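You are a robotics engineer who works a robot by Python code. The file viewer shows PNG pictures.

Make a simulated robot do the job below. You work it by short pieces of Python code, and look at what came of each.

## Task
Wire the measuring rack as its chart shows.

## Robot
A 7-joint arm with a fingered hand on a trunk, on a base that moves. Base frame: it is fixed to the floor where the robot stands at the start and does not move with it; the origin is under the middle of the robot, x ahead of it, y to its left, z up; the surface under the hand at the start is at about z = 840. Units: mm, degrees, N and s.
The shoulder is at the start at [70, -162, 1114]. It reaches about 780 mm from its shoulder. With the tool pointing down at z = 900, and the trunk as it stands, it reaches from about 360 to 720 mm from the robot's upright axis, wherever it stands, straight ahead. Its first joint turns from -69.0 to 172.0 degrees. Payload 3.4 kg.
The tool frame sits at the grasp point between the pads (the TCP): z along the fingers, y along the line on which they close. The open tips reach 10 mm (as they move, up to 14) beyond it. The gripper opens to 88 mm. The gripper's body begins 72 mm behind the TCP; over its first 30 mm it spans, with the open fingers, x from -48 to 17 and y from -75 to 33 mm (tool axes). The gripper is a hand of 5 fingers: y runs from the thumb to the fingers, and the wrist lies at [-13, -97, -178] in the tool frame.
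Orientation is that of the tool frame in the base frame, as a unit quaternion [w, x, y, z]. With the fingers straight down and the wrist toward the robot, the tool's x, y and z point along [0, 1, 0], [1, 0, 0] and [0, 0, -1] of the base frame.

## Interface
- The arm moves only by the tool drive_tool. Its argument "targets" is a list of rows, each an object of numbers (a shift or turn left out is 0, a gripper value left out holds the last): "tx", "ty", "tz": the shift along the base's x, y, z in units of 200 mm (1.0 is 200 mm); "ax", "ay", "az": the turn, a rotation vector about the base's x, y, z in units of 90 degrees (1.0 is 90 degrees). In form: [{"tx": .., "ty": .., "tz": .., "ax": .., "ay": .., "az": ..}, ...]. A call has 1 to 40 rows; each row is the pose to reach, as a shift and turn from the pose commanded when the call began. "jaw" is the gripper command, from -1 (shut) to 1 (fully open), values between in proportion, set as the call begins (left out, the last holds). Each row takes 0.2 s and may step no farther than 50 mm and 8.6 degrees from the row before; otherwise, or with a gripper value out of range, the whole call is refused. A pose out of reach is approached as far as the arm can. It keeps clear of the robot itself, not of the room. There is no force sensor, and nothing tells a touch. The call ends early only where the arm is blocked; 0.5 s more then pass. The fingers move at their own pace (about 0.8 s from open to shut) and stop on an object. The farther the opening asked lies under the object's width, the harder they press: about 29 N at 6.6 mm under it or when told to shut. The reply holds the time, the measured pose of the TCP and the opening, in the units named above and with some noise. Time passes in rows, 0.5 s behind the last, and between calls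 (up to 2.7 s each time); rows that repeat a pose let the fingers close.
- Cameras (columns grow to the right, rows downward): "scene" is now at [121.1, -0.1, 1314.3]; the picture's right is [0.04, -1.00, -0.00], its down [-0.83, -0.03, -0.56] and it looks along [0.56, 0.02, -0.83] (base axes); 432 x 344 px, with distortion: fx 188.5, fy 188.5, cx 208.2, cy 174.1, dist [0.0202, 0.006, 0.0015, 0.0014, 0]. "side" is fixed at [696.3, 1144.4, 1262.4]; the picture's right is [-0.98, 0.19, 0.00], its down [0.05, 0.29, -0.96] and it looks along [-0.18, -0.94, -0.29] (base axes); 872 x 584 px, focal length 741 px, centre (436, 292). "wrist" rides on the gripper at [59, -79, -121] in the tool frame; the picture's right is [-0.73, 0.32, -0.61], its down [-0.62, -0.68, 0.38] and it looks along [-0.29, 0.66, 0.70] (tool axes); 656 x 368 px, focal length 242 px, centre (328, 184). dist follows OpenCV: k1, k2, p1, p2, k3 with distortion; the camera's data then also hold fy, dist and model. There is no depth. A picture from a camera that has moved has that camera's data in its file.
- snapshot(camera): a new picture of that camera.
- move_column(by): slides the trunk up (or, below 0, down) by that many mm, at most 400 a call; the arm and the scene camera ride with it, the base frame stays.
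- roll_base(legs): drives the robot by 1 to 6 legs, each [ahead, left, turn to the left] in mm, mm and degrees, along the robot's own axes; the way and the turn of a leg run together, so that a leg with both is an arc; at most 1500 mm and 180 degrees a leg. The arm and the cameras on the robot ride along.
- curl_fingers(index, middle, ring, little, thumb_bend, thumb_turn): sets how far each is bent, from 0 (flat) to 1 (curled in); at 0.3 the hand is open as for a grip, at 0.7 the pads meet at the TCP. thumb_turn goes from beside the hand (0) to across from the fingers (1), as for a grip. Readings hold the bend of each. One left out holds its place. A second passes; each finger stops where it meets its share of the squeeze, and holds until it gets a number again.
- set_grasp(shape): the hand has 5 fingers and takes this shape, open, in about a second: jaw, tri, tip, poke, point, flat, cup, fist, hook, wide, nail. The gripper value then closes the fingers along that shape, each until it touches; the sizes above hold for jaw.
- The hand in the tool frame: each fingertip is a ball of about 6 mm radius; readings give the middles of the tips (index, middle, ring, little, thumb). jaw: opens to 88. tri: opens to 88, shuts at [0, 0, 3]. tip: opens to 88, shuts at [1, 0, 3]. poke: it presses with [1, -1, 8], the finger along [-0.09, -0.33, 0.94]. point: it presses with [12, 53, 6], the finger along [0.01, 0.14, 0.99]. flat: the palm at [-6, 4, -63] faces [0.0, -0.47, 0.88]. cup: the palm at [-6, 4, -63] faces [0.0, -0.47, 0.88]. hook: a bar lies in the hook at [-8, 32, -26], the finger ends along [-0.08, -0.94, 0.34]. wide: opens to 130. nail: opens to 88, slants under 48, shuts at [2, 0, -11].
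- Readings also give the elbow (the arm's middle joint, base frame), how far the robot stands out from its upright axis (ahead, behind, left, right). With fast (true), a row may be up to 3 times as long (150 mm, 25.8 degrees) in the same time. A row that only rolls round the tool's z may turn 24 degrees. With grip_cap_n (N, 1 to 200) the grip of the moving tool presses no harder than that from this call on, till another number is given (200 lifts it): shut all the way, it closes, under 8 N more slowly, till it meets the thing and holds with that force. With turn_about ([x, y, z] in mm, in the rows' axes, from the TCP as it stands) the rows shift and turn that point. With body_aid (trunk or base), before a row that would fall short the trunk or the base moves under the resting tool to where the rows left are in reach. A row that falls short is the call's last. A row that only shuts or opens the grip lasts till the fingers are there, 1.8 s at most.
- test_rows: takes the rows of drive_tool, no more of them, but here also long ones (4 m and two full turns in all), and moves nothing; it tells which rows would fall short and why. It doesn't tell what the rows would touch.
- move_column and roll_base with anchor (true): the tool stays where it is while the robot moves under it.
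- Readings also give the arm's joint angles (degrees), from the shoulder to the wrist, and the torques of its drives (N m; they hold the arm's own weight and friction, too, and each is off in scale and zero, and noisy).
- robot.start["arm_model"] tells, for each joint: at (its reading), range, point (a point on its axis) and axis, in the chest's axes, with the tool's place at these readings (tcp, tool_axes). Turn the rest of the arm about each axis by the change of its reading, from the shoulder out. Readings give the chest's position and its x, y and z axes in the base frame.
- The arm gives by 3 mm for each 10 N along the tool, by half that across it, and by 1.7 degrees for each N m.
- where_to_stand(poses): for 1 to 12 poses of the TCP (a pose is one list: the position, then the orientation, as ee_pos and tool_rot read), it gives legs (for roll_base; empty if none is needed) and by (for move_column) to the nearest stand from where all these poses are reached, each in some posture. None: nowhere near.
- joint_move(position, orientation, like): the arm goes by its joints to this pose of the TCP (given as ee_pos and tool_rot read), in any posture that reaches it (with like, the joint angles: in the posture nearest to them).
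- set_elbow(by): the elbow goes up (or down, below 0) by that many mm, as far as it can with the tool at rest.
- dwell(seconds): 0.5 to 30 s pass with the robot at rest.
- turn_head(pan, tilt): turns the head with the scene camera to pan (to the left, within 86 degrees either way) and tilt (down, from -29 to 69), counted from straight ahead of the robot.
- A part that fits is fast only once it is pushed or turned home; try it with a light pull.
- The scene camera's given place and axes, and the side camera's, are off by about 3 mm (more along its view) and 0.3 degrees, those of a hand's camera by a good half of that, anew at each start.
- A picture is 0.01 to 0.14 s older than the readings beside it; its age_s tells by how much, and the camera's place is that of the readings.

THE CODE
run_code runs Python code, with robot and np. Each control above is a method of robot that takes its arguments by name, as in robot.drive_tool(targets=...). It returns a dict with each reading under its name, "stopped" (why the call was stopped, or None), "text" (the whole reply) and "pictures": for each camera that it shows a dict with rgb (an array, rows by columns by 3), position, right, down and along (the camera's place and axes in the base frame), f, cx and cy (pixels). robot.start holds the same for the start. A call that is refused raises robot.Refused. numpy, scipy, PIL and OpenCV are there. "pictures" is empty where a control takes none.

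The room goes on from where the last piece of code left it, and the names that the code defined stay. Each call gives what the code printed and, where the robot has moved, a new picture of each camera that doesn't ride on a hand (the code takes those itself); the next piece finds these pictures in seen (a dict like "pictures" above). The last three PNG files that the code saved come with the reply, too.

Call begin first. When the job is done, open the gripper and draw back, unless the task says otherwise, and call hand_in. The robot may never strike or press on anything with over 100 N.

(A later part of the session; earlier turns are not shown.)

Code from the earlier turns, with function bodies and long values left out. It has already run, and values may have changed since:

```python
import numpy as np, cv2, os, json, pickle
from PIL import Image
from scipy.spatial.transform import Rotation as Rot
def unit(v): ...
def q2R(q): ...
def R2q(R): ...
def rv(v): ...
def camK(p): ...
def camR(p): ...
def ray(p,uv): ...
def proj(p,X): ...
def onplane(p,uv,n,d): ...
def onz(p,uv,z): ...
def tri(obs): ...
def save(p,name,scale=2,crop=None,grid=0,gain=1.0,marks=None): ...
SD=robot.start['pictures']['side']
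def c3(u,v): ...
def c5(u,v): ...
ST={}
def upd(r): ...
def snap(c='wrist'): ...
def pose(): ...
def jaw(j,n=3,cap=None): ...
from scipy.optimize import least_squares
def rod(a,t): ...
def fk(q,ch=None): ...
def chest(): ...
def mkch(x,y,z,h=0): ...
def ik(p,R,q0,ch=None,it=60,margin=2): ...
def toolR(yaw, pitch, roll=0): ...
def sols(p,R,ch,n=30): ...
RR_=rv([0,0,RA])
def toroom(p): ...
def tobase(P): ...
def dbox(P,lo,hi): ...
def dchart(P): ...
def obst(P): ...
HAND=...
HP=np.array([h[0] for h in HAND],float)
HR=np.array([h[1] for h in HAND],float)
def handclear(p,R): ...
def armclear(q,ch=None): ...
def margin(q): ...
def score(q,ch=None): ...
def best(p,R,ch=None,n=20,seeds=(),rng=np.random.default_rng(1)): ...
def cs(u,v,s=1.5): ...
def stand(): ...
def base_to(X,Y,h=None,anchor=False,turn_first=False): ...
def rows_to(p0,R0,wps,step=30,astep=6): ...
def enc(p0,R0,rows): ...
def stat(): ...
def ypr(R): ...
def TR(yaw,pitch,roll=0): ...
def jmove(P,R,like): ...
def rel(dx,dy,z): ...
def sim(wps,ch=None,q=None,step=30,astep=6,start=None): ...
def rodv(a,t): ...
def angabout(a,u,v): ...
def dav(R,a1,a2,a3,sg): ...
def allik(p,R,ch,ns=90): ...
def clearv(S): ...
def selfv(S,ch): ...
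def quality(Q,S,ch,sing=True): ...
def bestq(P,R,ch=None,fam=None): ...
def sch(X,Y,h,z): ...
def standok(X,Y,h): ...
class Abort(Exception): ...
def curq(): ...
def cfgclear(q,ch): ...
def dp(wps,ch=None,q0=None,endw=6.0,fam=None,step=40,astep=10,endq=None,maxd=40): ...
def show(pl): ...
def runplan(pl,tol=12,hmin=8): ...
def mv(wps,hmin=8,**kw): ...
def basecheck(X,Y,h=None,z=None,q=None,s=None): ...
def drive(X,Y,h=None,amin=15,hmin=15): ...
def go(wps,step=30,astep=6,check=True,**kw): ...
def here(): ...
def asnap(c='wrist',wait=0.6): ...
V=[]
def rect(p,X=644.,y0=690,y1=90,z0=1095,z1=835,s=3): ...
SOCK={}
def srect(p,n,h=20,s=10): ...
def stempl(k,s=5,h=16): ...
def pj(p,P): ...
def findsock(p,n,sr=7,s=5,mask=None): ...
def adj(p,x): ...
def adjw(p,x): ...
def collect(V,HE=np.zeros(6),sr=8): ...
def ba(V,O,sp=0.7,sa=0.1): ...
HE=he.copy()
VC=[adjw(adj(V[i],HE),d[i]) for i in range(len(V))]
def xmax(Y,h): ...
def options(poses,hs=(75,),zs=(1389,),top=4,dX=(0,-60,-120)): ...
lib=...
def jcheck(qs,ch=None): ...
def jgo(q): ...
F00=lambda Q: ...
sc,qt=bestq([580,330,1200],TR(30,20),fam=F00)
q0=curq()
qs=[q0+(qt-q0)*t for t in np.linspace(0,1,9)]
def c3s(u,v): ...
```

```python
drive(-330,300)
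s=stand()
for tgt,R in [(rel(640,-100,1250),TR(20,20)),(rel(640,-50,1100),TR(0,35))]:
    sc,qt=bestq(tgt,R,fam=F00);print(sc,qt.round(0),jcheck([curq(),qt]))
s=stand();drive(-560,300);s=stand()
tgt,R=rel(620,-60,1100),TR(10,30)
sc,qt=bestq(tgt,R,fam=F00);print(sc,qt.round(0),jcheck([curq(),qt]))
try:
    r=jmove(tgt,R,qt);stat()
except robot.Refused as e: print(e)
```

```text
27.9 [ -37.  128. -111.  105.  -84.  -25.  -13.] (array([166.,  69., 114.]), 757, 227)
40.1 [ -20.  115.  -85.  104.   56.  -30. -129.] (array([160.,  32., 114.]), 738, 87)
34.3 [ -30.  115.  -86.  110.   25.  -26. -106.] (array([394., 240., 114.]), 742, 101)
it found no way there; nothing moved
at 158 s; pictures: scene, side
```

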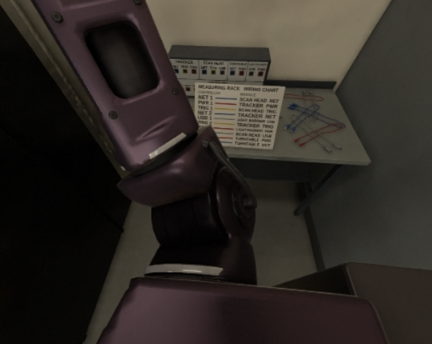

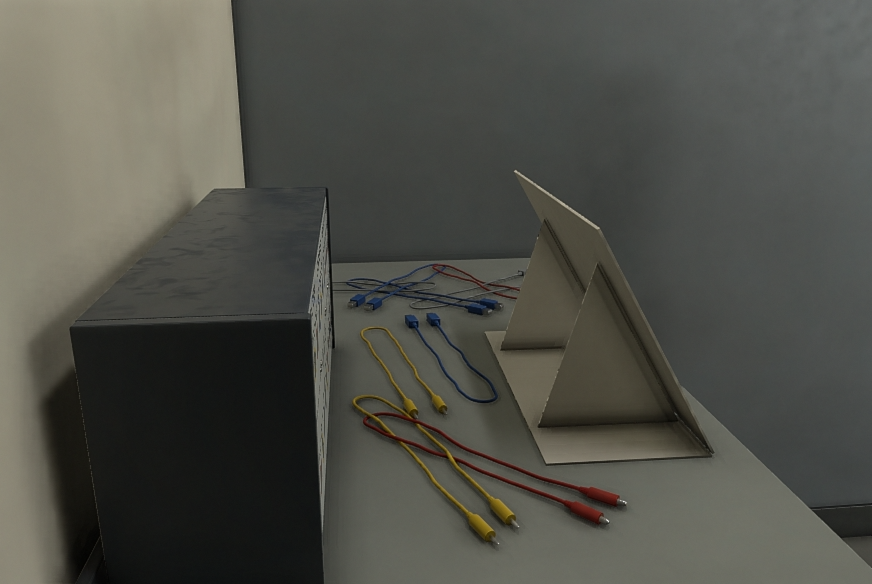

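```python
via=[[110,30,20,100,-90,20,-50],[60,30,-10,90,-40,-10,-80],[20,40,-40,90,10,-30,-100],[0,78,-96,85,45,-45,-120]]
print(jcheck([curq()]+via))
for qv in via:
    for it in range(8):
        q=curq();d=np.array(qv)-q
        if np.abs(d).max()<12: break
        qn=q+d*min(1,25/np.abs(d).max())
        try: jgo(qn)
        except robot.Refused as e: print(e);break
        print(qn.round(0),curq().round(0),here()[0].round(0))
stat()
```

```text
(array([301., 190., 104.]), 144, 84)
[ 121.   28.   28.  106. -101.   26.  -42.] [ 126.   20.   33.  107. -105.   35.  -46.] [-164.  235. 1828.]
[110.  30.  20. 100. -90.  20. -50.] [116.  19.  30. 100. -98.  34. -52.] [-173.  351. 1878.]
[110.  30.  20. 100. -90.  20. -50.] [115.  21.  28. 100. -97.  31. -51.] [-173.  350. 1877.]
it found no way there; nothing moved
it found no way there; nothing moved
it found no way there; nothing moved
t 162.0 P [-172.8  350.3 1876.6] ypr [-160.5  163.   -63.3] q [115.  21.  28. 100. -97.  31. -51.] elb [-283.  619. 1527.] w 22.6 stand [-564.  300.   90. 1385.] clr ('chart', 725.8)
at 162 s; pictures: scene, side
```

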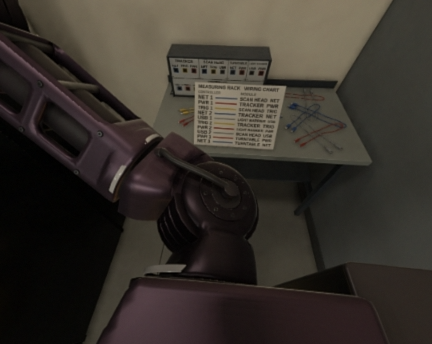

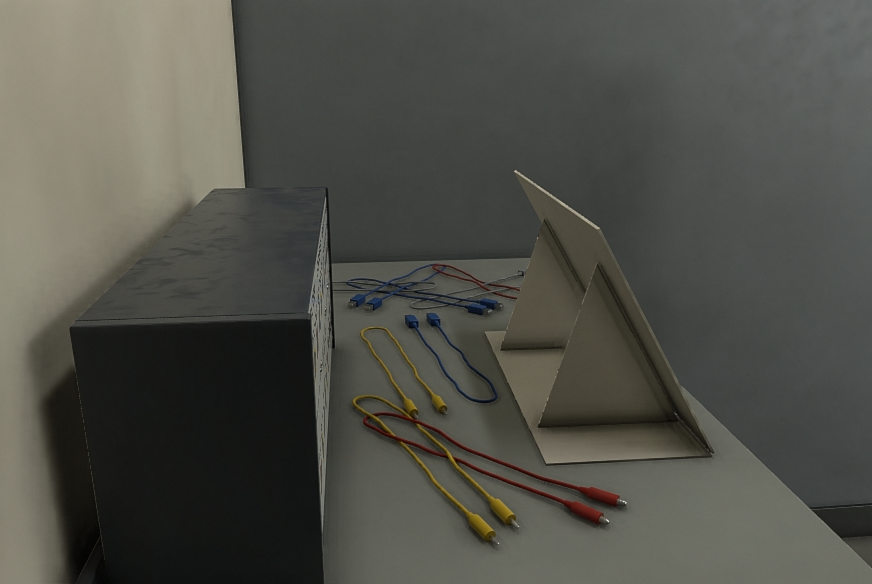

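```python
def jwalk(via,st=25):
  for qv in via:
    for it in range(10):
        q=curq();d=np.array(qv)-q
        if np.abs(d).max()<14: break
        qn=q+d*min(1,st/np.abs(d).max())
        try: jgo(qn)
        except robot.Refused as e: print(e,qn.round(0),toroom(fk(qn)[0]).round(0));return
        print(qn.round(0),curq().round(0),here()[0].round(0))
via=[[70,25,28,95,-60,0,-70],[25,25,20,90,-20,-25,-90],[10,35,-40,88,10,-35,-105],[0,78,-96,85,45,-45,-120]]
print(jcheck([curq()]+via),[toroom(fk(np.array(q,float))[0]).round(0) for q in via])
jwalk(via);stat()
```

```text
(array([294., 185.,  88.]), 113, 101) [array([ -53.,  660., 1725.]), array([ -37.,  873., 1301.]), array([-364.,  810.,  905.]), array([ -7., 255., 882.])]
[ 90.  23.  28.  97. -76.  14. -62.] [ 94.  73. -34.  98. -76. -48. -18.] [-112.  525. 1822.]
[ 84.  53.  -9.  96. -70. -29. -39.] [ 82.  52.  -6.  98. -70. -28. -40.] [-118.  575. 1834.]
[ 73.  32.  19.  96. -63.  -8. -62.] [ 75.  33.  17.  95. -61.  -9. -64.] [ -73.  633. 1776.]
[ 50.  29.  19.  93. -40. -17. -77.] [ 50.  29.  18.  93. -40. -18. -77.] [ -45.  811. 1579.]
[ 25.  25.  20.  90. -20. -25. -90.] [ 24.  25.  20.  90. -21. -25. -89.] [ -36.  871. 1300.]
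[ 18.  29.  -5.  89.  -8. -29. -96.] [ 19.  29.  -6.  90. -10. -30. -94.] [-192.  932. 1164.]
[  12.   34.  -31.   88.    5.  -34. -102.] [  13.   33.  -32.   88.    3.  -34. -101.] [-331.  866.  972.]
[   8.   51.  -57.   87.   20.  -38. -108.] [   8.   50.  -57.   87.   20.  -39. -108.] [-268.  679.  824.]
[   3.   68.  -82.   86.   36.  -43. -116.] [   3.   68.  -82.   86.   36.  -43. -116.] [-105.  407.  804.]
t 177.8 P [-105.2  407.3  804.4] ypr [ 0.6 21.1 23.3] q [   3.   68.  -82.   86.   36.  -43. -116.] elb [-130.  384. 1246.] w 22.6 stand [-564.  300.   90. 1385.] clr ('table', 336.9)
at 178 s; pictures: scene, side
```

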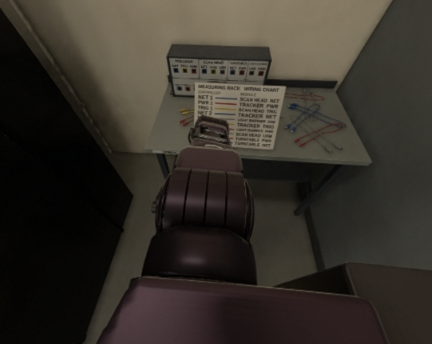

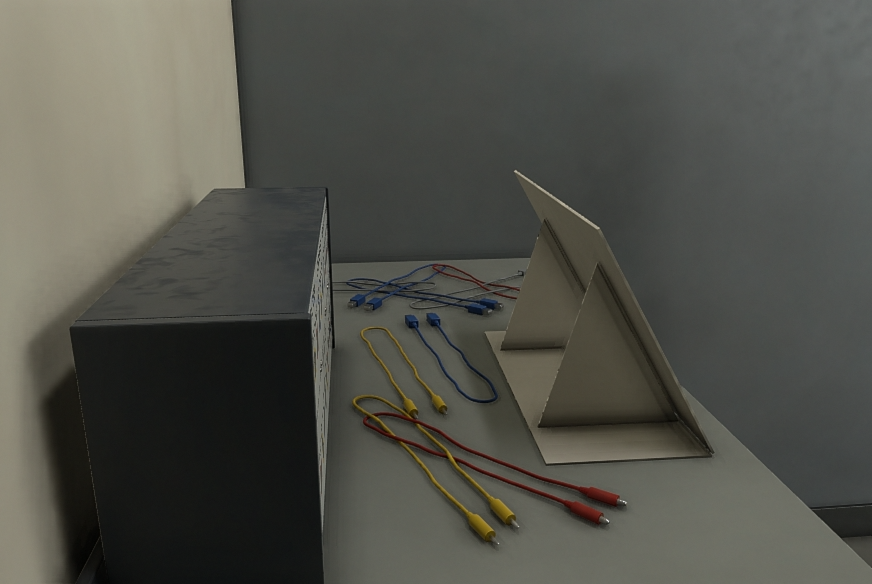

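```python
s=stand()
for wp in [(rel(586,-60,897),TR(0,35)),(rel(520,0,960),TR(45,35)),(rel(510,60,860),TR(90,35)),(rel(460,60,860),TR(135,35)),(rel(510,60,960),TR(90,35)),(rel(540,-60,960),TR(0,35)),(rel(586,-60,897),TR(0,35)),(rel(586,-60,1012),TR(0,35)),(rel(540,-60,1200),TR(20,25))]:
    sm=sim([wp]);print('pred',sm['ok'],sm['q'],sm['mm'],'best',bestq(*wp,fam=F00)[1])
    try: go([wp],check=False)
    except Abort as e: print('short')
    stat()
```

```text
pred True [  -6.   79.  -90.   81.   48.  -46. -123.] 34.7 best [  -2.97   78.47  -93.8    80.86   48.11  -45.47 -122.33]
t 180.0 P [ 21.  239.4 897.3] ypr [ 0.  34.8 -0. ] q [  -6.   79.  -90.   82.   48.  -46. -123.] elb [-107.  364. 1299.] w 22.6 stand [-563.  298.   90. 1386.] clr ('table', 280.0)
pred True [ -11.   85.  -95.  113.   -4.  -76. -112.] 4.9 best [ -55.88   83.68  -46.84  112.58   -5.76  -75.63 -117.1 ]
t 181.9 P [-42.2 300.5 958.8] ypr [45.  35.2 -0.1] q [ -12.   85.  -95.  112.   -4.  -76. -112.] elb [ -98.  361. 1333.] w 22.6 stand [-563.  298.   90. 1386.] clr ('table', 397.7)
pred True [ -11.   67. -100.   79.  -40.  -71. -121.] 3.9 best [ -37.72   65.23  -60.01   78.48  -49.92  -61.87 -130.49]
t 184.1 P [-56.1 358.6 859.7] ypr [89.8 34.8  0.3] q [ -11.   68. -100.   79.  -40.  -71. -121.] elb [-130.  339. 1245.] w 22.6 stand [-563.  298.   90. 1386.] clr ('table', 314.0)
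pred True [ -11.   63. -110.   61.  -76.  -77. -123.] 4.1 best [ -38.02   62.45  -62.28   60.84  -97.72  -62.53 -123.72]
t 186.2 P [-103.8  359.5  860. ] ypr [135.   35.3  -0.1] q [ -19.   65.  -96.   62.  -82.  -73. -124.] elb [-140.  319. 1234.] w 22.6 stand [-563.  298.   90. 1384.] clr ('table', 260.8)
pred True [ -24.   85.  -90.  103.  -44.  -78. -124.] 3.3 best [ -38.07   85.06  -74.3   103.2   -44.5   -76.75 -124.82]
t 188.7 P [-54.7 361.  959.7] ypr [90.4 34.8  0.2] q [ -24.   85.  -89.  104.  -44.  -78. -124.] elb [ -98.  352. 1332.] w 22.6 stand [-563.  298.   90. 1384.] clr ('table', 366.5)
pred True [ -17.   90.  -80.  105.   40.  -55. -110.] 2.2 best None
t 192.5 P [-25.1 239.5 961.8] ypr [-0.4 34.8 -0.2] q [ -18.   90.  -79.  106.   40.  -55. -111.] elb [ -97.  374. 1360.] w 22.6 stand [-563.  298.   90. 1384.] clr ('table', 355.6)
pred True [ -16.   79.  -78.   82.   47.  -48. -125.] 28.3 best [  -2.89   78.76  -93.69   81.56   47.92  -45.93 -122.1 ]
t 193.7 P [ 24.5 239.4 896.7] ypr [ 0.1 35.3 -0.1] q [ -16.   78.  -78.   81.   47.  -49. -125.] elb [-109.  355. 1298.] w 22.6 stand [-563.  298.   90. 1384.] clr ('table', 278.7)
pred True [ -20.  100.  -81.  106.   44.  -45. -115.] 32.6 best [ -26.5   100.59  -75.45  105.53   43.43  -43.64 -113.64]
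t 194.9 P [  20.   240.1 1012.8] ypr [ 0.3 34.8  0. ] q [ -20.  100.  -81.  106.   43.  -45. -115.] elb [ -95.  388. 1410.] w 22.6 stand [-563.  299.   90. 1384.] clr ('table', 361.3)
pred True [ -13.  138. -105.  135.    2.  -30. -107.] 9.2 best [-55.19 132.43 -94.27 134.74 -37.17 -41.84 -50.65]
t 196.9 P [ -26.9  240.4 1198.2] ypr [19.7 25.3  0.3] q [ -13.  138. -106.  135.    2.  -31. -108.] elb [-179.  411. 1594.] w 22.6 stand [-564.  298.   90. 1384.] clr ('chart', 520.1)
at 197 s; pictures: scene, side
```

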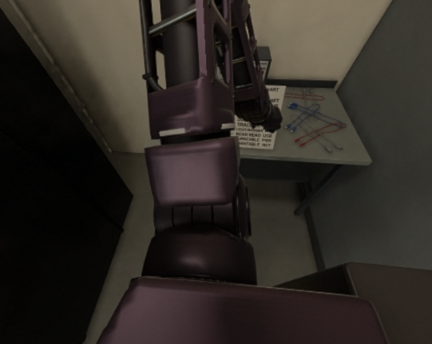

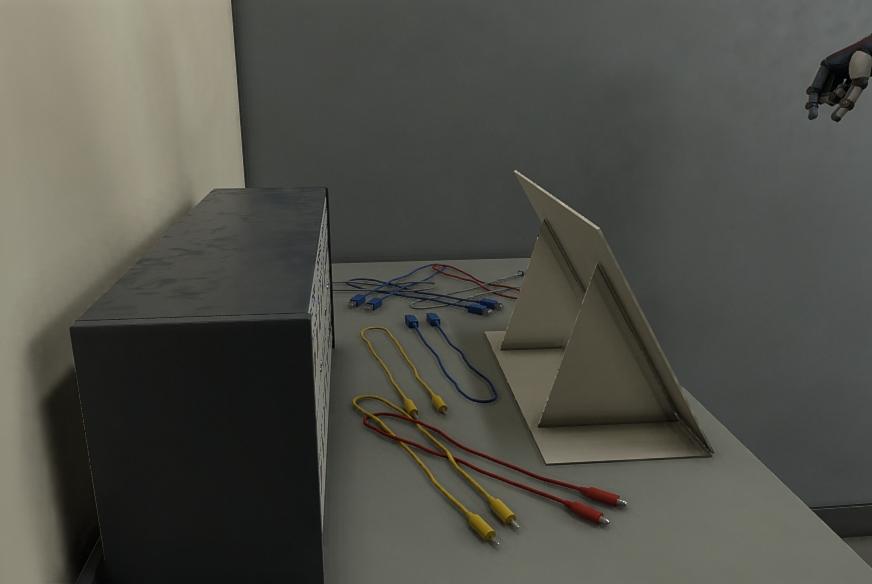

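```python
lib=r'''
EXTRA=[]   # boxes the hand must avoid (plugs in the rack)
def simops(ops,q=None,s=None,verbose=False):
    q=curq() if q is None else np.array(q,float);s=(stand() if s is None else np.array(s,float)).copy()
    mm=1e9;ac=1e9;hc=1e9;lc=1e9;ok=True;trace=[]
    def rec(q,ch):
        nonlocal mm,ac,hc
        a,h,sf,p,R=cfgclear(q,ch);mm=min(mm,margin(q).min());ac=min(ac,a,sf+10)
        for lo,hi in EXTRA: h=min(h,float((dbox(toroom(HP@R.T+p),lo,hi)-HR).min()))
        hc=min(hc,h);trace.append(toroom(p))
    for op in ops:
        ch=sch(*s)
        if op[0]=='go':
            p0,R0=fk(q,ch)[:2]
            for p,R in rows_to(p0,R0,[(tobase(P),R) for P,R in op[1:]],40,8):
                q,o=ik(p,R,q,ch,it=15,margin=1);ok&=o;rec(q,ch)
                if not ok:break
        else:
            s1=s.copy()
            if op[0] in('col','acol'): s1[3]=op[1]
            else: s1[:2]=op[1:3]
            p,R=fk(q,ch)[:2]
            for t in np.linspace(0,1,int(np.linalg.norm(s1-s)/40)+2)[1:]:
                st=s+(s1-s)*t;ch=sch(*st);lc=min(lc,np.hypot(st[0]-252,st[1]-706)-261,np.hypot(st[0]-252,st[1]+365)-261)
                if op[0] in('anchor','acol'): q,o=ik(p,R,q,ch,it=15,margin=1);ok&=o
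                rec(q,ch)
                if not ok:break
            s=s1
        if verbose: print('  ',op[0],ok,toroom(fk(q,sch(*s))[0]).round(0),q.round(0),round(mm),round(ac),round(hc))
        if not ok:break
    return dict(ok=bool(ok),mm=round(float(mm)),arm=round(ac),hand=round(hc),leg=round(float(min(lc,999))),q=q.round(0),me=round(float(margin(q).min())),s=s.round(0),trace=np.array(trace))
def brief(r): return {k:v for k,v in r.items() if k!='trace'}
def doops(ops,hmin=8,amin=10,step=30,astep=6):
    for i,op in enumerate(ops):
        r=simops(ops[i:] if i==0 else [op])
        if not r['ok'] or r['arm']<amin or r['hand']<hmin or r['leg']<35: raise Abort('op %d %s'%(i,brief(r)))
        if op[0]=='go': go(list(op[1:]),check=False,step=step,astep=astep)
        elif op[0] in('col','acol'):
            d=op[1]-stand()[3]
            if abs(d)>4: upd(robot.move_column(by=float(d),anchor=op[0]=='acol'))
        else:
            s=stand()
            if np.hypot(op[1]-s[0],op[2]-s[1])>8:
                r=base_to(op[1],op[2],90,anchor=op[0]=='anchor')
                if r['stopped'] or np.hypot(*(stand()[:2]-op[1:3]))>25: stat();raise Abort('base short '+r['text'][:200])
def pickstand(mk,Ys,dX=(0,-40,-80),hmin=8,n=3,pr=True):
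    res=[];s=stand()
    for Y in Ys:
        X0=xmax(Y,90)
        if X0 is None: continue
        for X in [X0+a for a in dX]:
            r=simops(mk(X,Y))
            if r['ok'] and r['hand']>=hmin and r['leg']>=35:
                res.append((min(r['mm']+6,r['arm']/1.6,22)+.3*min(r['me'],abs(r['q'][5]),30)-np.hypot(X-s[0],Y-s[1])/150,X,Y,brief(r)))
    res.sort(key=lambda a:-a[0])
    if pr:
        for a in res[:n]: print(round(a[0],1),*a[1:])
    if not res: raise Abort('no stand')
    return res[0][1:3]
'''
open('lib12.py','w').write(lib); exec(lib)
upd(robot.move_column(by=35));stat()
s=stand()
go([(rel(600,60,1200),TR(30,20))]);stat()
mk=lambda X,Y:[('base',X,Y),('go',([580,300,1060],TR(45,25)),([560,320,900],TR(85,35)),([545,330,850],TR(90,35)))]
X,Y=pickstand(mk,range(0,360,40),hmin=0)
```

```text
t 197.9 P [ -25.8  240.5 1232.2] ypr [19.7 25.3  0.3] q [ -13.  138. -106.  135.    3.  -31. -108.] elb [-175.  410. 1628.] w 22.6 stand [-563.  298.   90. 1418.] clr ('chart', 536.5)
t 199.6 P [  37.6  358.6 1199.6] ypr [29.9 19.9 -0.3] q [ -38.  138.  -77.  120.   16.  -16. -110.] elb [-180.  508. 1582.] w 22.6 stand [-563.  299.   90. 1418.] clr ('chart', 466.3)
19.7 30 240 {'ok': True, 'mm': 9, 'arm': 25, 'hand': 2, 'leg': 255, 'q': array([ -32.,   57.,  -55.,   66.,  -54.,  -52., -133.]), 'me': 29, 's': array([  30.,  240.,   90., 1418.])}
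17.6 30 280 {'ok': True, 'mm': 9, 'arm': 24, 'hand': 2, 'leg': 219, 'q': array([ -27.,   57.,  -71.,   62.,  -52.,  -59., -122.]), 'me': 22, 's': array([  30.,  280.,   90., 1418.])}
15.8 30 200 {'ok': True, 'mm': 6, 'arm': 21, 'hand': 2, 'leg': 292, 'q': array([ -36.,   54.,  -36.,   68.,  -55.,  -44., -146.]), 'me': 26, 's': array([  30.,  200.,   90., 1418.])}
at 200 s; pictures: scene, side
```

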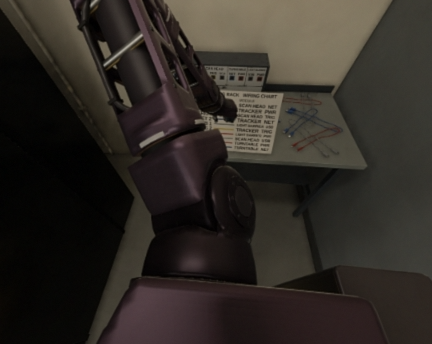

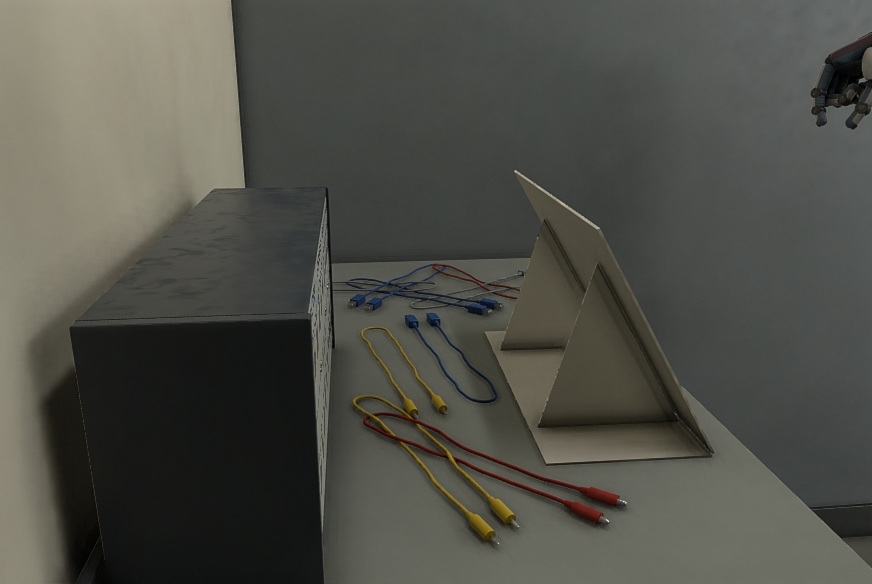

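```python
doops([('base',-100,240),('base',25,240),('go',([580,300,1060],TR(45,25)),([560,310,900],TR(85,35)))]);stat()
lib=r'''
def locate(p,skip=(),pr=True,thr=.72):
    c=adj(p,HE);x=np.zeros(6)
    for sr in(6,3):
        O=[];cc=adjw(c,x)
        for n in SOCK:
            if n in skip or n in DONE: continue
            f=findsock(cc,n,sr)
            if f and f[1]>thr: O.append((SOCK[n],f[0],n))
        if not O: break
        PP=np.array([o[0] for o in O]);UV=np.array([o[1] for o in O])
        s=least_squares(lambda x:np.r_[((pj(adjw(c,x),PP)[0]-UV)/.2).ravel(),x/np.array([1.2]*3+[.06]*3)],x,loss='soft_l1');x=s.x
    c=adjw(c,x);c['dx']=x;c['n']=len(O)
    if pr: print('loc',[o[2] for o in O],x.round(2),'rms',round(float(s.fun[:2*len(O)].std()*.2),2) if O else None)
    return c
DONE=set()
def look(pr=True,wait=.6): return locate(asnap('wrist',wait),pr=pr)
def top(p,cx,cy,h=60,z=846,s=6,hy=None):
    # plan view, up = +X, left = +Y
    hy=hy or h;X,Y=np.meshgrid(cx+h-(np.arange(2*h*s)+.5)/s,cy+hy-(np.arange(2*hy*s)+.5)/s,indexing='ij')
    P=np.stack([X,Y,np.full_like(X,z)],-1)
    if 'dist' in p: uv=proj(p,tobase(P.reshape(-1,3))).reshape(X.shape+(2,))
    else: uv,d=pj(p,P);uv[d<5]=-9
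    im=cv2.remap(p['rgb'],uv[...,0].astype(np.float32),uv[...,1].astype(np.float32),cv2.INTER_CUBIC)
    im=np.clip(im*1.5,0,255).astype(np.uint8);g=10 if s>=5 else 50
    for x in range(int(cx-h)//g*g+g,int(cx+h),g):
        a=int((cx+h-x)*s);cv2.line(im,(0,a),(8,a),(0,255,0),1);cv2.putText(im,str(x),(10,a+4),0,.4,(0,255,0),1)
    for y in range(int(cy-hy)//g*g+g,int(cy+hy),g):
        a=int((cy+hy-y)*s);cv2.line(im,(a,0),(a,8),(0,255,0),1);cv2.putText(im,str(y),(a-10,20),0,.4,(0,255,0),1)
    return im
def out(im,name='a.png'): Image.fromarray(im).save(name)
def hcat(*ims):
    h=max(i.shape[0] for i in ims);return np.hstack([np.pad(i,((0,h-i.shape[0]),(0,2),(0,0))) for i in ims])
def vcat(*ims):
    w=max(i.shape[1] for i in ims);return np.vstack([np.pad(i,((0,2),(0,w-i.shape[1]),(0,0))) for i in ims])
def zoom(p,P,h=40,s=8,gain=1.5,grid=10,marks=None):
    uv=pj(p,np.array(P,float))[0];return save(p,None,s,(uv[0]-h,uv[1]-h,uv[0]+h,uv[1]+h),grid=grid,gain=gain,marks=marks)
'''
open('lib13.py','w').write(lib); exec(lib)
W1=look();sd=snap('side')
go([([570,290,880],TR(90,35))]);W2=look()
out(hcat(top(W1,527,340,50),top(W2,527,340,50),zoom(snap('side'),[560,290,890],60,5)))
```

```text
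t 208.0 P [560.1 309.4 901.3] ypr [85.3 35.4 -0.2] q [ -39.   67.  -56.   79.  -45.  -59. -130.] elb [ 460.  236. 1301.] w 22.6 stand [  23.  238.   91. 1420.] clr ('chart', 38.5)
loc ['B1', 'B2', 'B3', 'B4', 'B5', 'B6'] [-1.11 -0.63  0.3   0.02  0.    0.01] rms 0.05
loc ['B1', 'B2', 'B3', 'B4', 'B5', 'B6', 'B7'] [-0.48 -1.1   0.08  0.07  0.   -0.03] rms 0.06
at 210 s; pictures: scene, side, a.png
```

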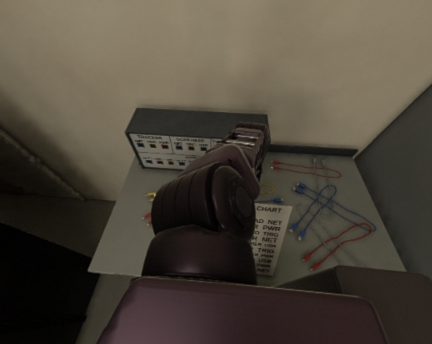

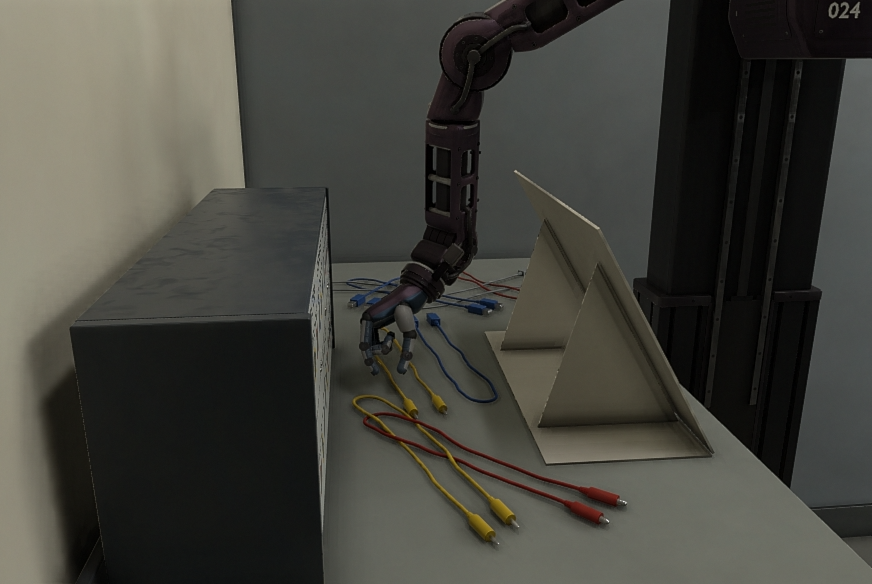

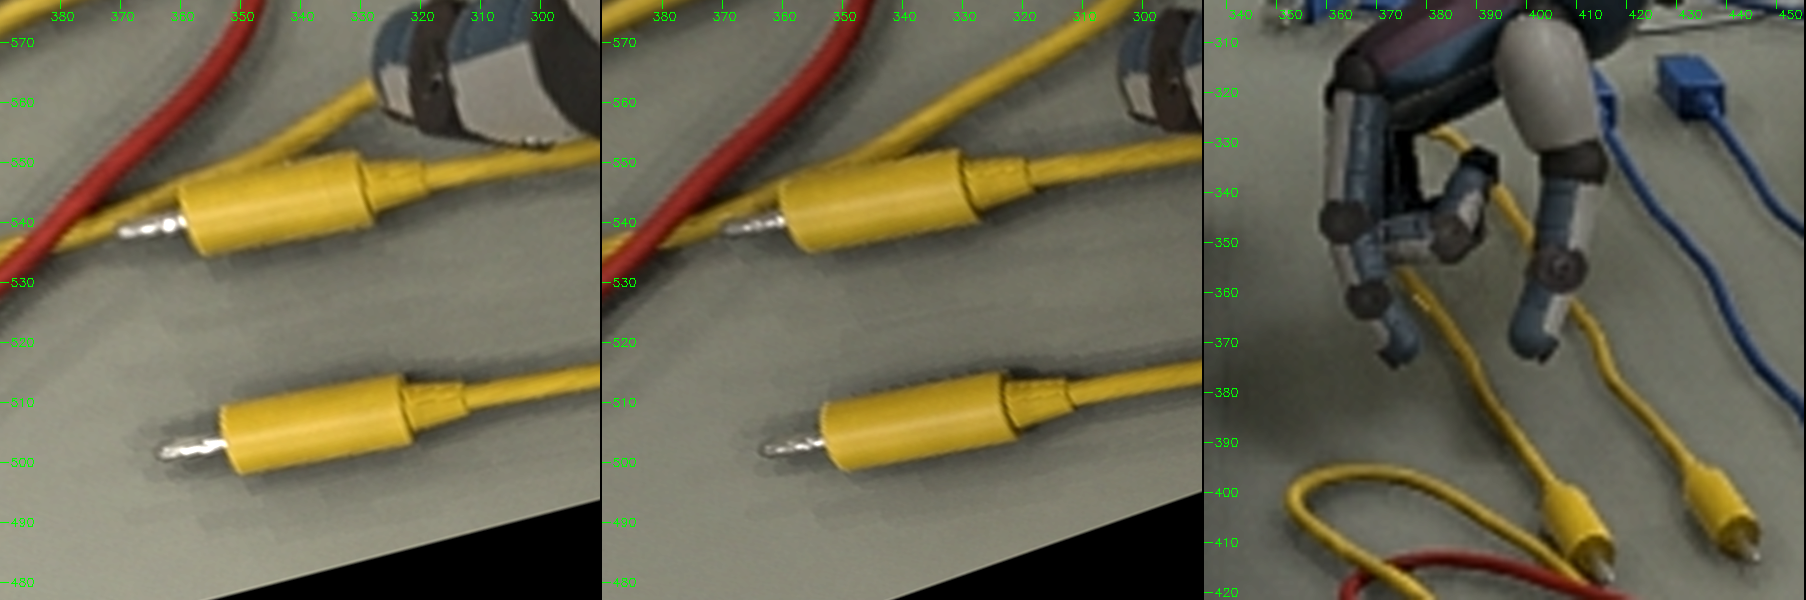

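```python
lib=r'''
from scipy.ndimage import map_coordinates
# parts: ('c',x0,x1,r,w) or ('b',x0,x1,hw,hh,w); origin = centre of the body's front face, x to the tip
DIM={'T':[('c',-30,0,5.5,1),('c',0,12,1.75,.4)]}
def PR(yaw,pitch=0,roll=0): return rv([0,0,yaw])@rv([0,-pitch,0])@rv([roll,0,0])   # plug axes in room; pitch>0 = tip up
def inside(parts,X,eps=.15):
    m=np.zeros(X.shape[:-1],bool)
    for pt in parts:
        a=(X[...,0]>pt[1]+eps)&(X[...,0]<pt[2]-eps)
        m|=a&((np.hypot(X[...,1],X[...,2])<pt[3]-eps) if pt[0]=='c' else (np.abs(X[...,1])<pt[3]-eps)&(np.abs(X[...,2])<pt[4]-eps))
    return m
def edges(parts,c,ds=1.0):
    # c: camera in plug frame. returns points, tangents, weights, visible
    P=[];T=[];W=[]
    for pt in parts:
        xs=np.linspace(pt[1]+1,pt[2]-1,int((pt[2]-pt[1])/ds/1.3+.5) if len(pt)<7 else 20)
        if pt[0]=='c':
            r=pt[3];a0=np.arctan2(c[2],c[1]);da=np.arccos(min(1,r/np.hypot(c[1],c[2])))
            for a in(a0+da,a0-da):
                for x in xs: P.append((x,r*np.cos(a),r*np.sin(a)));T.append((1,0,0));W.append(pt[-1])
            for x in(pt[1:3] if pt[1]<0 else pt[2:3]):
                for a in np.linspace(0,2*np.pi,28 if r>3.5 else 10,endpoint=False): P.append((x,r*np.cos(a),r*np.sin(a)));T.append((0,-np.sin(a),np.cos(a)));W.append(pt[-1])
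        else:
            a,b=pt[3],pt[4]
            for sy in(-1,1):
                for sz in(-1,1):
                    for x in xs: P.append((x,sy*a,sz*b));T.append((1,0,0));W.append(pt[-1])
            for x in(pt[1:3] if pt[1]<0 else pt[2:3]):
                for s in(-1,1):
                    for y in np.linspace(-a+1,a-1,9): P.append((x,y,s*b));T.append((0,1,0));W.append(pt[-1])
                    for z in np.linspace(-b+1,b-1,6): P.append((x,s*a,z));T.append((0,0,1));W.append(pt[-1])
    P=np.array(P,float);d=c-P;d/=np.linalg.norm(d,axis=1)[:,None]
    vis=~inside(parts,P[:,None]+d[:,None]*np.r_[.5,1,1.5,np.arange(2,40,1.)][None,:,None]).any(1)
    return P,np.array(T,float),np.array(W,float),vis
def occluded(p,X):
    # finger capsules stored with the picture (room frame)
    m=np.zeros(len(X),bool);c=toroom(p['position']);d=X-c;L=np.linalg.norm(d,axis=1);d=d/L[:,None]
    for b,r in p.get('balls',[]):
        t=d@(b-c);m|=(t<L+4)&(np.linalg.norm(c+d*t[:,None]-b,axis=1)<r)
    return m
def fingerballs(P,R,ft):
    # P,R: tool pose in room
    B=[];ft=np.array(ft)
    for tip,mid,root,rr in[(ft[4],(0,-27,-22),(0,-32,-62),(7.5,11,17)),(ft[0],(3,27,-22),(8,25,-58),(7.5,10,13))]:
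        mid=np.array(mid,float);root=np.array(root,float);mid[1]+=tip[1]-np.sign(tip[1])*12
        for t in np.linspace(0,1,8): B.append((tip+(mid-tip)*t,rr[0]+(rr[1]-rr[0])*t))
        for t in np.linspace(0,1,8): B.append((mid+(root-mid)*t,rr[1]+(rr[2]-rr[1])*t))
    B+=[(np.array(h[0],float),h[1]) for h in HAND[1:7]]
    return [(P+R@b,r) for b,r in B]
def measure(p,X,T,rng):
    uv=pj(p,X)[0];t=pj(p,X+T*.5)[0]-uv;t/=np.linalg.norm(t,axis=1)[:,None]+1e-9;n=np.c_[-t[:,1],t[:,0]]
    if 'fl' not in p: p['fl']=np.sqrt(cv2.GaussianBlur(p['rgb'].astype(np.float32),(0,0),.5)+4)*16
    s=np.arange(-rng-.5,rng+.51,.25);prof=0
    for k in(-.8,0,.8):
        G=uv[:,None]+n[:,None]*s[None,:,None]+t[:,None]*k
        prof=prof+np.stack([map_coordinates(p['fl'][...,c],[G[...,1],G[...,0]],order=1,mode='nearest') for c in range(3)],-1)/3
    g=prof[:,4:]-prof[:,:-4];m=g.mean(-1,keepdims=True);g=np.sqrt(((g-m)**2).sum(-1)*4+3*m[...,0]**2*.5);ss=s[2:-2]
    gs=g*np.exp(-.5*(ss/(rng*1.0))**2);i=np.clip(gs.argmax(1),1,len(ss)-2);k=np.arange(len(i))
    lo=np.maximum(i-3,0);hi=np.minimum(i+3,len(ss)-1);w=np.maximum(g-.6*g[k,i][:,None],0)*(np.abs(np.arange(len(ss))[None]-i[:,None])<=4)
    off=(w*ss).sum(1)/(w.sum(1)+1e-9)
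    ok=(uv[:,0]>2)&(uv[:,0]<p['rgb'].shape[1]-3)&(uv[:,1]>2)&(uv[:,1]<p['rgb'].shape[0]-3)
    return uv+n*off[:,None],n,np.clip((g[k,i]-3)/15,0,1)*ok
def fitplug(views,model,x0,prior,rngs=(4,3,2,1.5,1.5),pr=True):
    # model(x,i) -> (parts, origin, R, camera) for view i ; prior(x) -> residuals
    x=np.array(x0,float)
    for rng in rngs:
        M=[]
        for i in range(len(views)):
            parts,o,R,p=model(x,i);P,T,W,vis=edges(parts,(toroom(p['position'])-o)@R);X=P@R.T+o
            vis&=~occluded(p,X);views[i].setdefault('fl',np.sqrt(cv2.GaussianBlur(views[i]['rgb'].astype(np.float32),(0,0),.5)+4)*16);p['fl']=views[i]['fl']
            uv,n,w=measure(p,X,T@R.T,rng);M.append((P,uv,n,w*W*vis,parts,(toroom(p['position'])-o)@R))
        def f(x):
            r=[]
            for i,(P,uv,n,w,parts0,c) in enumerate(M):
                parts,o,R,p=model(x,i)
                if parts!=parts0:
                    P=P.copy();done=np.zeros(len(P),bool);k0=0
                    for a,b in zip(parts0,parts):
                        k1=k0+len(edges([a],c)[0]) if len(parts)>1 else len(P)
                        P[k0:k1,0]=b[1]+(P[k0:k1,0]-a[1])*(b[2]-b[1])/(a[2]-a[1]);P[k0:k1,1]*=b[3]/a[3];P[k0:k1,2]*=(b[4]/a[4] if a[0]=='b' else b[3]/a[3]);k0=k1
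                r.append((((pj(p,P@R.T+o)[0]-uv)*n).sum(1)*w/.5)[w>0])
            return np.concatenate(r+[np.atleast_1d(prior(x))])
        s=least_squares(f,x,loss='cauchy' if rng<3 else 'soft_l1',max_nfev=15,diff_step=None,x_scale=1.0);x=s.x
    if pr: print('fit n',[int((m[3]>.2).sum()) for m in M],'med',round(float(np.median(np.abs(s.fun))*.5),2))
    try: fitplug.sd=np.sqrt(np.diag(np.linalg.inv(s.jac.T@s.jac)))
    except Exception: fitplug.sd=None
    return x
def overlay(p,parts,o,R,h=40,s=8,gain=1.5,extra=(),ctr=None):
    P,T,W,vis=edges(parts,(toroom(p['position'])-o)@R);X=P@R.T+o;vis&=~occluded(p,X)
    uv=pj(p,(o-R[:,0]*6) if ctr is None else np.array(ctr,float))[0];x0,y0=max(0,int(uv[0]-h)),max(0,int(uv[1]-h))
    im=save(p,None,s,(x0,y0,x0+2*h,y0+2*h),grid=10,gain=gain)
    for u in pj(p,X[vis])[0]: cv2.circle(im,(int((u[0]-x0+.5)*s),int((u[1]-y0+.5)*s)),1,(255,0,255),-1)
    for X in extra:
        for u in pj(p,np.atleast_2d(X))[0]: cv2.circle(im,(int((u[0]-x0+.5)*s),int((u[1]-y0+.5)*s)),1,(0,255,255),-1)
    return im
'''
open('lib14.py','w').write(lib); exec(lib)
views=[W1,W2,VC[9],VC[2]]
def model(x,i): return [('c',-x[5],0,x[6],1),('c',0,x[7],1.75,.4)],x[:3],PR(x[3],x[4]),dict(views[i])
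x=fitplug(views,model,[503.5,352,845.5,99,0,30,5.5,12],lambda x:[x[4]/3]);print(x,fitplug.sd)
out(hcat(*[overlay(views[i],*model(x,i)[:3],h=45,s=5) for i in range(4)]))
```

```text
fit n [110, 100, 110, 44] med 0.24
[504.4  352.1  842.53 100.11  -0.25  29.72   5.78  12.16] [0.05 0.09 0.18 0.18 0.53 0.12 0.03 0.33]
at 210 s; pictures: a.png
```

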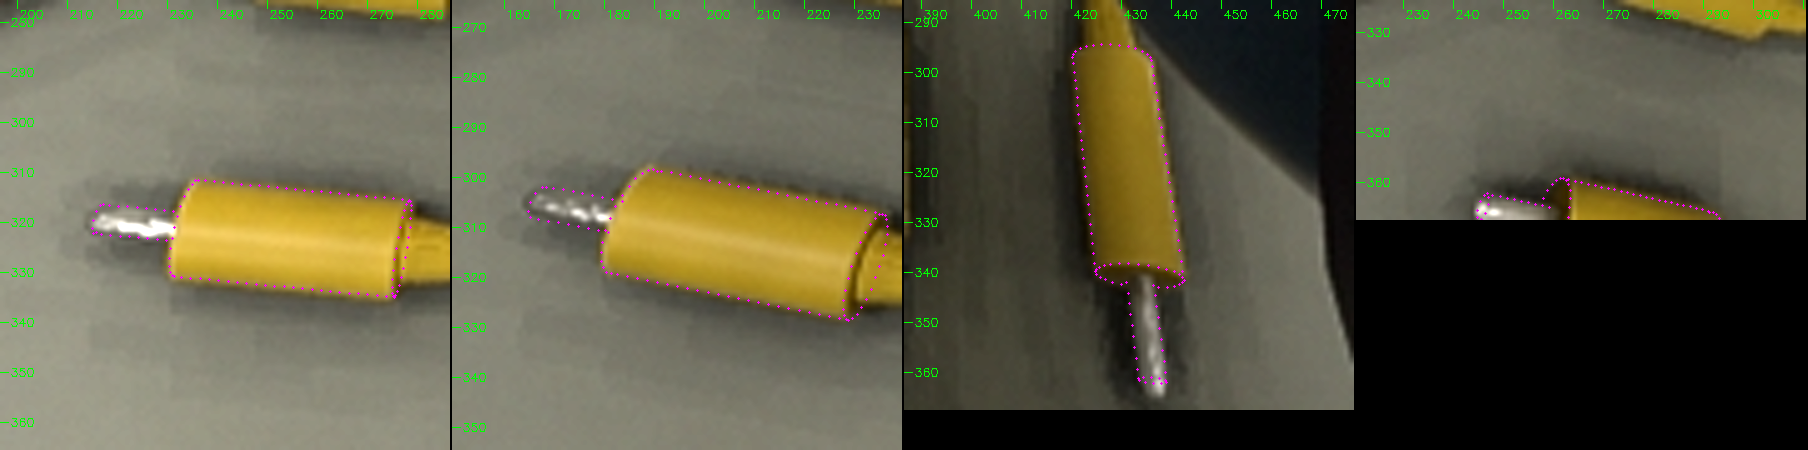

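```python
ZT=836.8
DIM['T']=[('c',-29.8,0,5.75,1),('c',0,12.5,1.75,.4)]
YS_out=x.copy()
go([([560,310,910],TR(90,35))])
mk=lambda X,Y:[('base',X,Y),('go',([520,560,900],TR(110,35)),([500,598,852],TR(115,35)))]
X,Y=pickstand(mk,range(300,640,30),hmin=0)
doops([('base',X,Y),('go',([515,570,895],TR(112,35)))]);stat()
W1=look()
out(hcat(top(W1,450,590,110,z=ZT+5.5,s=4,hy=90),save(W1,None,1.6,gain=1.5)))
```

```text
29.9 30 390 {'ok': True, 'mm': 22, 'arm': 35, 'hand': 4, 'leg': 125, 'q': array([ -20.,   60.,  -57.,   67.,  -70.,  -42., -141.]), 'me': 31, 's': array([  30.,  390.,   91., 1420.])}
29.7 30 420 {'ok': True, 'mm': 22, 'arm': 35, 'hand': 4, 'leg': 101, 'q': array([ -23.,   60.,  -59.,   66.,  -72.,  -46., -137.]), 'me': 35, 's': array([  30.,  420.,   91., 1420.])}
28.8 30 450 {'ok': True, 'mm': 22, 'arm': 34, 'hand': 4, 'leg': 78, 'q': array([ -26.,   59.,  -60.,   65.,  -74.,  -50., -134.]), 'me': 31, 's': array([  30.,  450.,   91., 1420.])}
t 214.5 P [514.6 571.6 893.9] ypr [112.   35.   -0.2] q [ -28.   69.  -57.   79.  -62.  -50. -142.] elb [ 470.  420. 1295.] w 22.6 stand [  31.  390.   91. 1420.] clr ('chart', 51.1)
loc ['B1'] [ 0.06  0.38  0.46  0.   -0.    0.  ] rms 0.0
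at 215 s; pictures: scene, side, a.png
```

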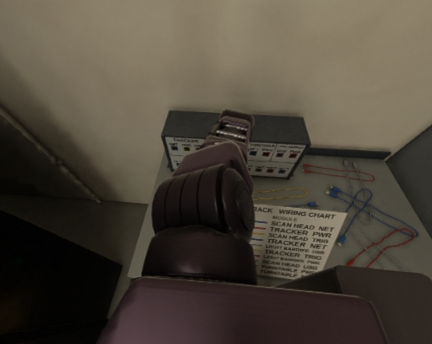

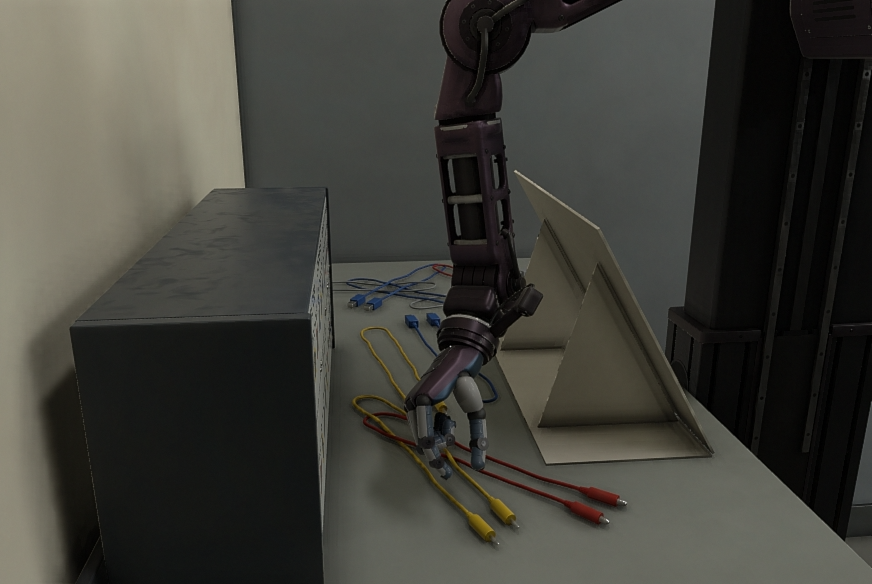

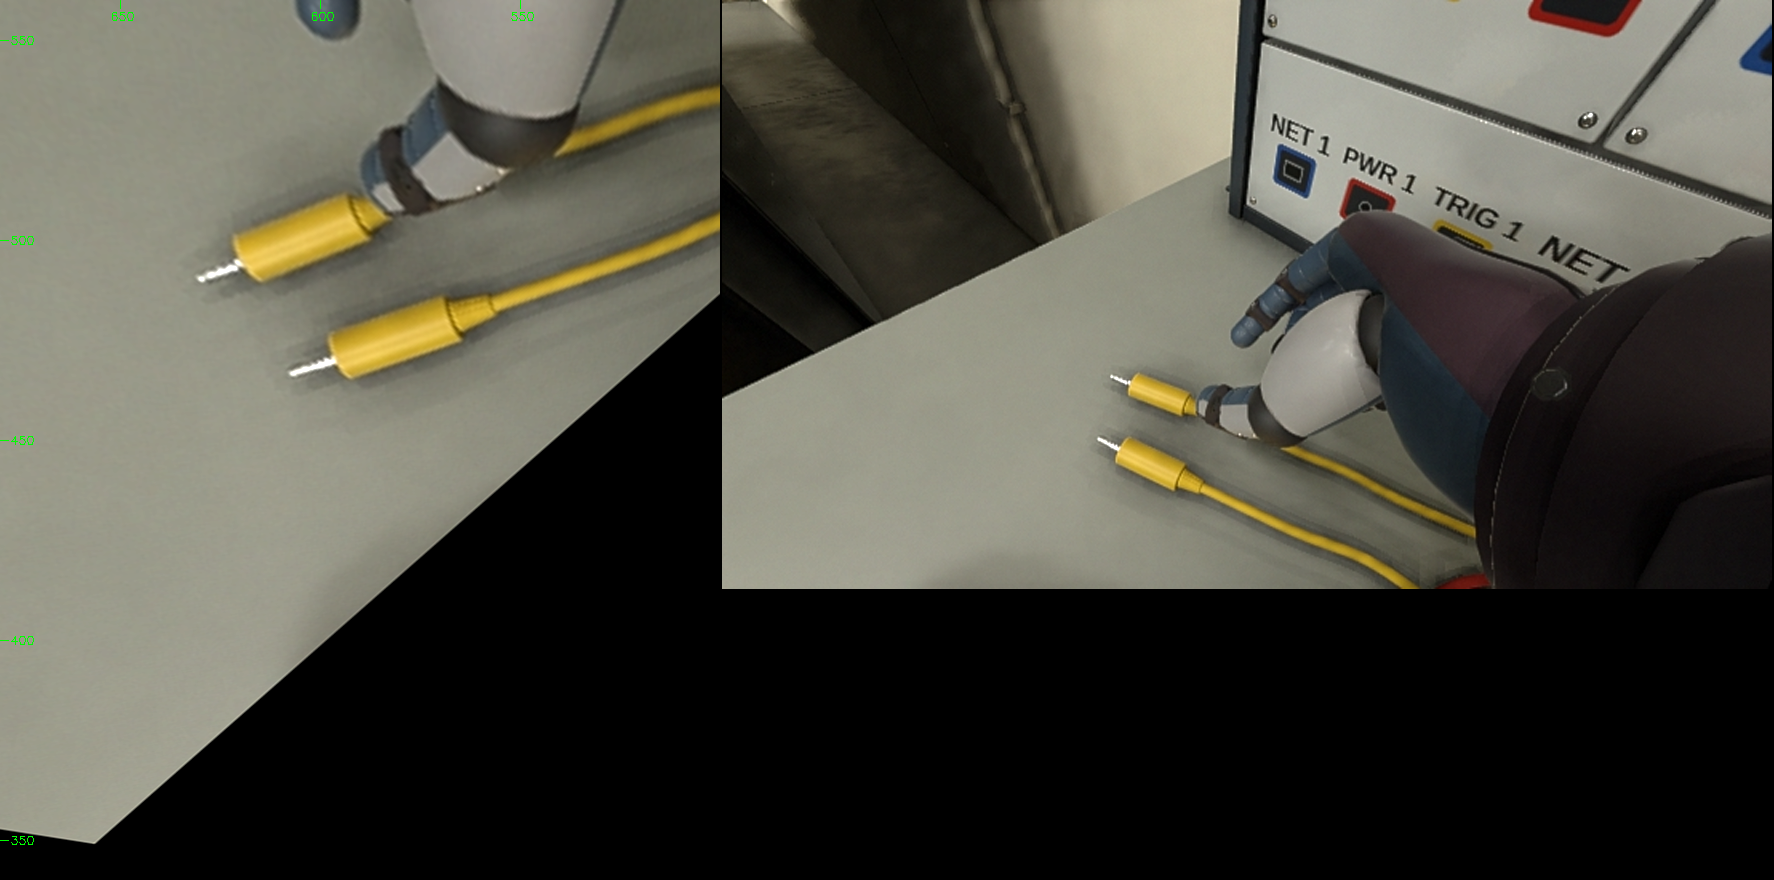

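```python
_Ms=[(q2R(p['st']['tool_rot']).T@(p['position']-np.array(p['st']['ee_pos'])),q2R(p['st']['tool_rot']).T@camR(p)) for p in V]
MT0=np.mean([m[0] for m in _Ms],0);MR0=Rot.from_matrix([m[1] for m in _Ms]).mean().as_matrix();print(MT0)
MT=MT0+MR0@HE[:3];MR=MR0@rv(HE[3:])
lib=r'''
def toolof(c):
    R=camR(c)@MR.T;return toroom(c['position']-R@MT),RR_.T@R     # room position, room axes
def look(pr=True,wait=.6,skip=()):
    c=locate(asnap('wrist',wait),pr=pr,skip=skip);c['P'],c['R']=toolof(c);c['balls']=fingerballs(c['P'],c['R'],c['st']['fingertips']);return c
def TRr(yaw,pitch,roll=0): return toolR(yaw,pitch,roll)     # room axes
def shift(dP,dR=None,step=12,astep=4,hold=1,**kw):
    # relative to the commanded pose; room axes
    dP=tobase(np.array(dP,float));w=np.zeros(3) if dR is None else tobase(np.degrees(Rot.from_matrix(dR).as_rotvec()))
    n=int(max(1,np.ceil(np.linalg.norm(dP)/step),np.ceil(np.linalg.norm(w)/astep)))
    rows=[dict(zip(['tx','ty','tz','ax','ay','az'],[float(v) for v in np.r_[dP/200,w/90]*min(i,n)/n])) for i in range(1,n+hold+1)]
    return upd(robot.drive_tool(targets=rows,**kw))
def servo(c,P,R,**kw):
    d=np.array(P)-c['P']
    if np.linalg.norm(d)>25:
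        r=simops([('go',(P,RR_@R))])
        if not r['ok'] or r['arm']<8: raise Abort(str(brief(r)))
    return shift(d,R@c['R'].T,**kw)
def width(w,n=3,cap=None): return jaw(w/44-1,n,cap)
AXH={'T':5.6}
def fittable(views,k,x0,pr=True,roll=0,free=False,rngs=(5,4,3,2,1.5,1.5)):
    views=views if isinstance(views,list) else [views]
    model=lambda x,i:(DIM[k],x[:3],PR(x[3],x[4],x[5]),dict(views[i]))
    x=fitplug(views,model,[x0[0],x0[1],ZT+AXH[k],x0[2],0,roll],lambda x:[(x[2]-ZT-AXH[k])/(3 if free else .01),x[4]/(5 if free else .02),(x[5]-roll)/(10 if free and k in'NU' else .02)],pr=pr,rngs=rngs)
    if pr: print('plug',x.round(1))
    return x
def ovt(c,k,x,**kw): return overlay(c,DIM[k],x[:3],PR(*x[3:6]),**kw)
TIPC=np.array([0.4,-0.3,2.8])
def graspP(x,back,pitch=35,h=6.6,up=0):
    R=TRr(x[3],pitch);g=x[:3]-PR(x[3])[:,0]*back;g[2]=ZT+h+up
    return g-R@TIPC,R
'''
open('lib15.py','w').write(lib); exec(lib)
W1=look(wait=0);print(W1['P'],here()[0])
x=fittable(W1,'T',[495.5,618,109])
width(20)
P,R=graspP(x,18,up=14);servo(W1,P,R);W2=look();x=fittable(W2,'T',x[[0,1,3]]);print(W2['P'],graspP(x,18)[0],ST['fingertips'])
ft=np.array(ST['fingertips'])@W2['R'].T+W2['P'];sd=snap('side')
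out(hcat(ovt(W2,'T',x,h=60,s=6,extra=[ft[[0,4]]]),overlay(sd,DIM['T'],x[:3],PR(*x[3:6]),h=60,s=6,extra=[ft])))
```

```text
[  58.94  -79.46 -120.86]
loc ['B1'] [ 0.06  0.38  0.45  0.   -0.    0.  ] rms 0.0
[516.46 569.75 892.97] [513.51 570.78 894.6 ]
fit n [115] med 0.19
plug [494.9 617.7 842.4 111.3   0.   -0. ]
loc ['B1', 'B2'] [ 0.85 -1.57 -0.15  0.   -0.   -0.02] rms 0.06
fit n [66] med 0.17
plug [494.6 617.  842.4 111.   -0.   -0. ]
[502.67 597.69 860.73] [502.04 598.44 845.46] [[-0.5, 16.6, 4.2], [-7.0, -2.8, -39.6], [-20.8, -6.2, -45.7], [-31.1, -7.9, -50.8], [0.0, -15.6, 2.2]]
at 218 s; pictures: scene, side, a.png
```

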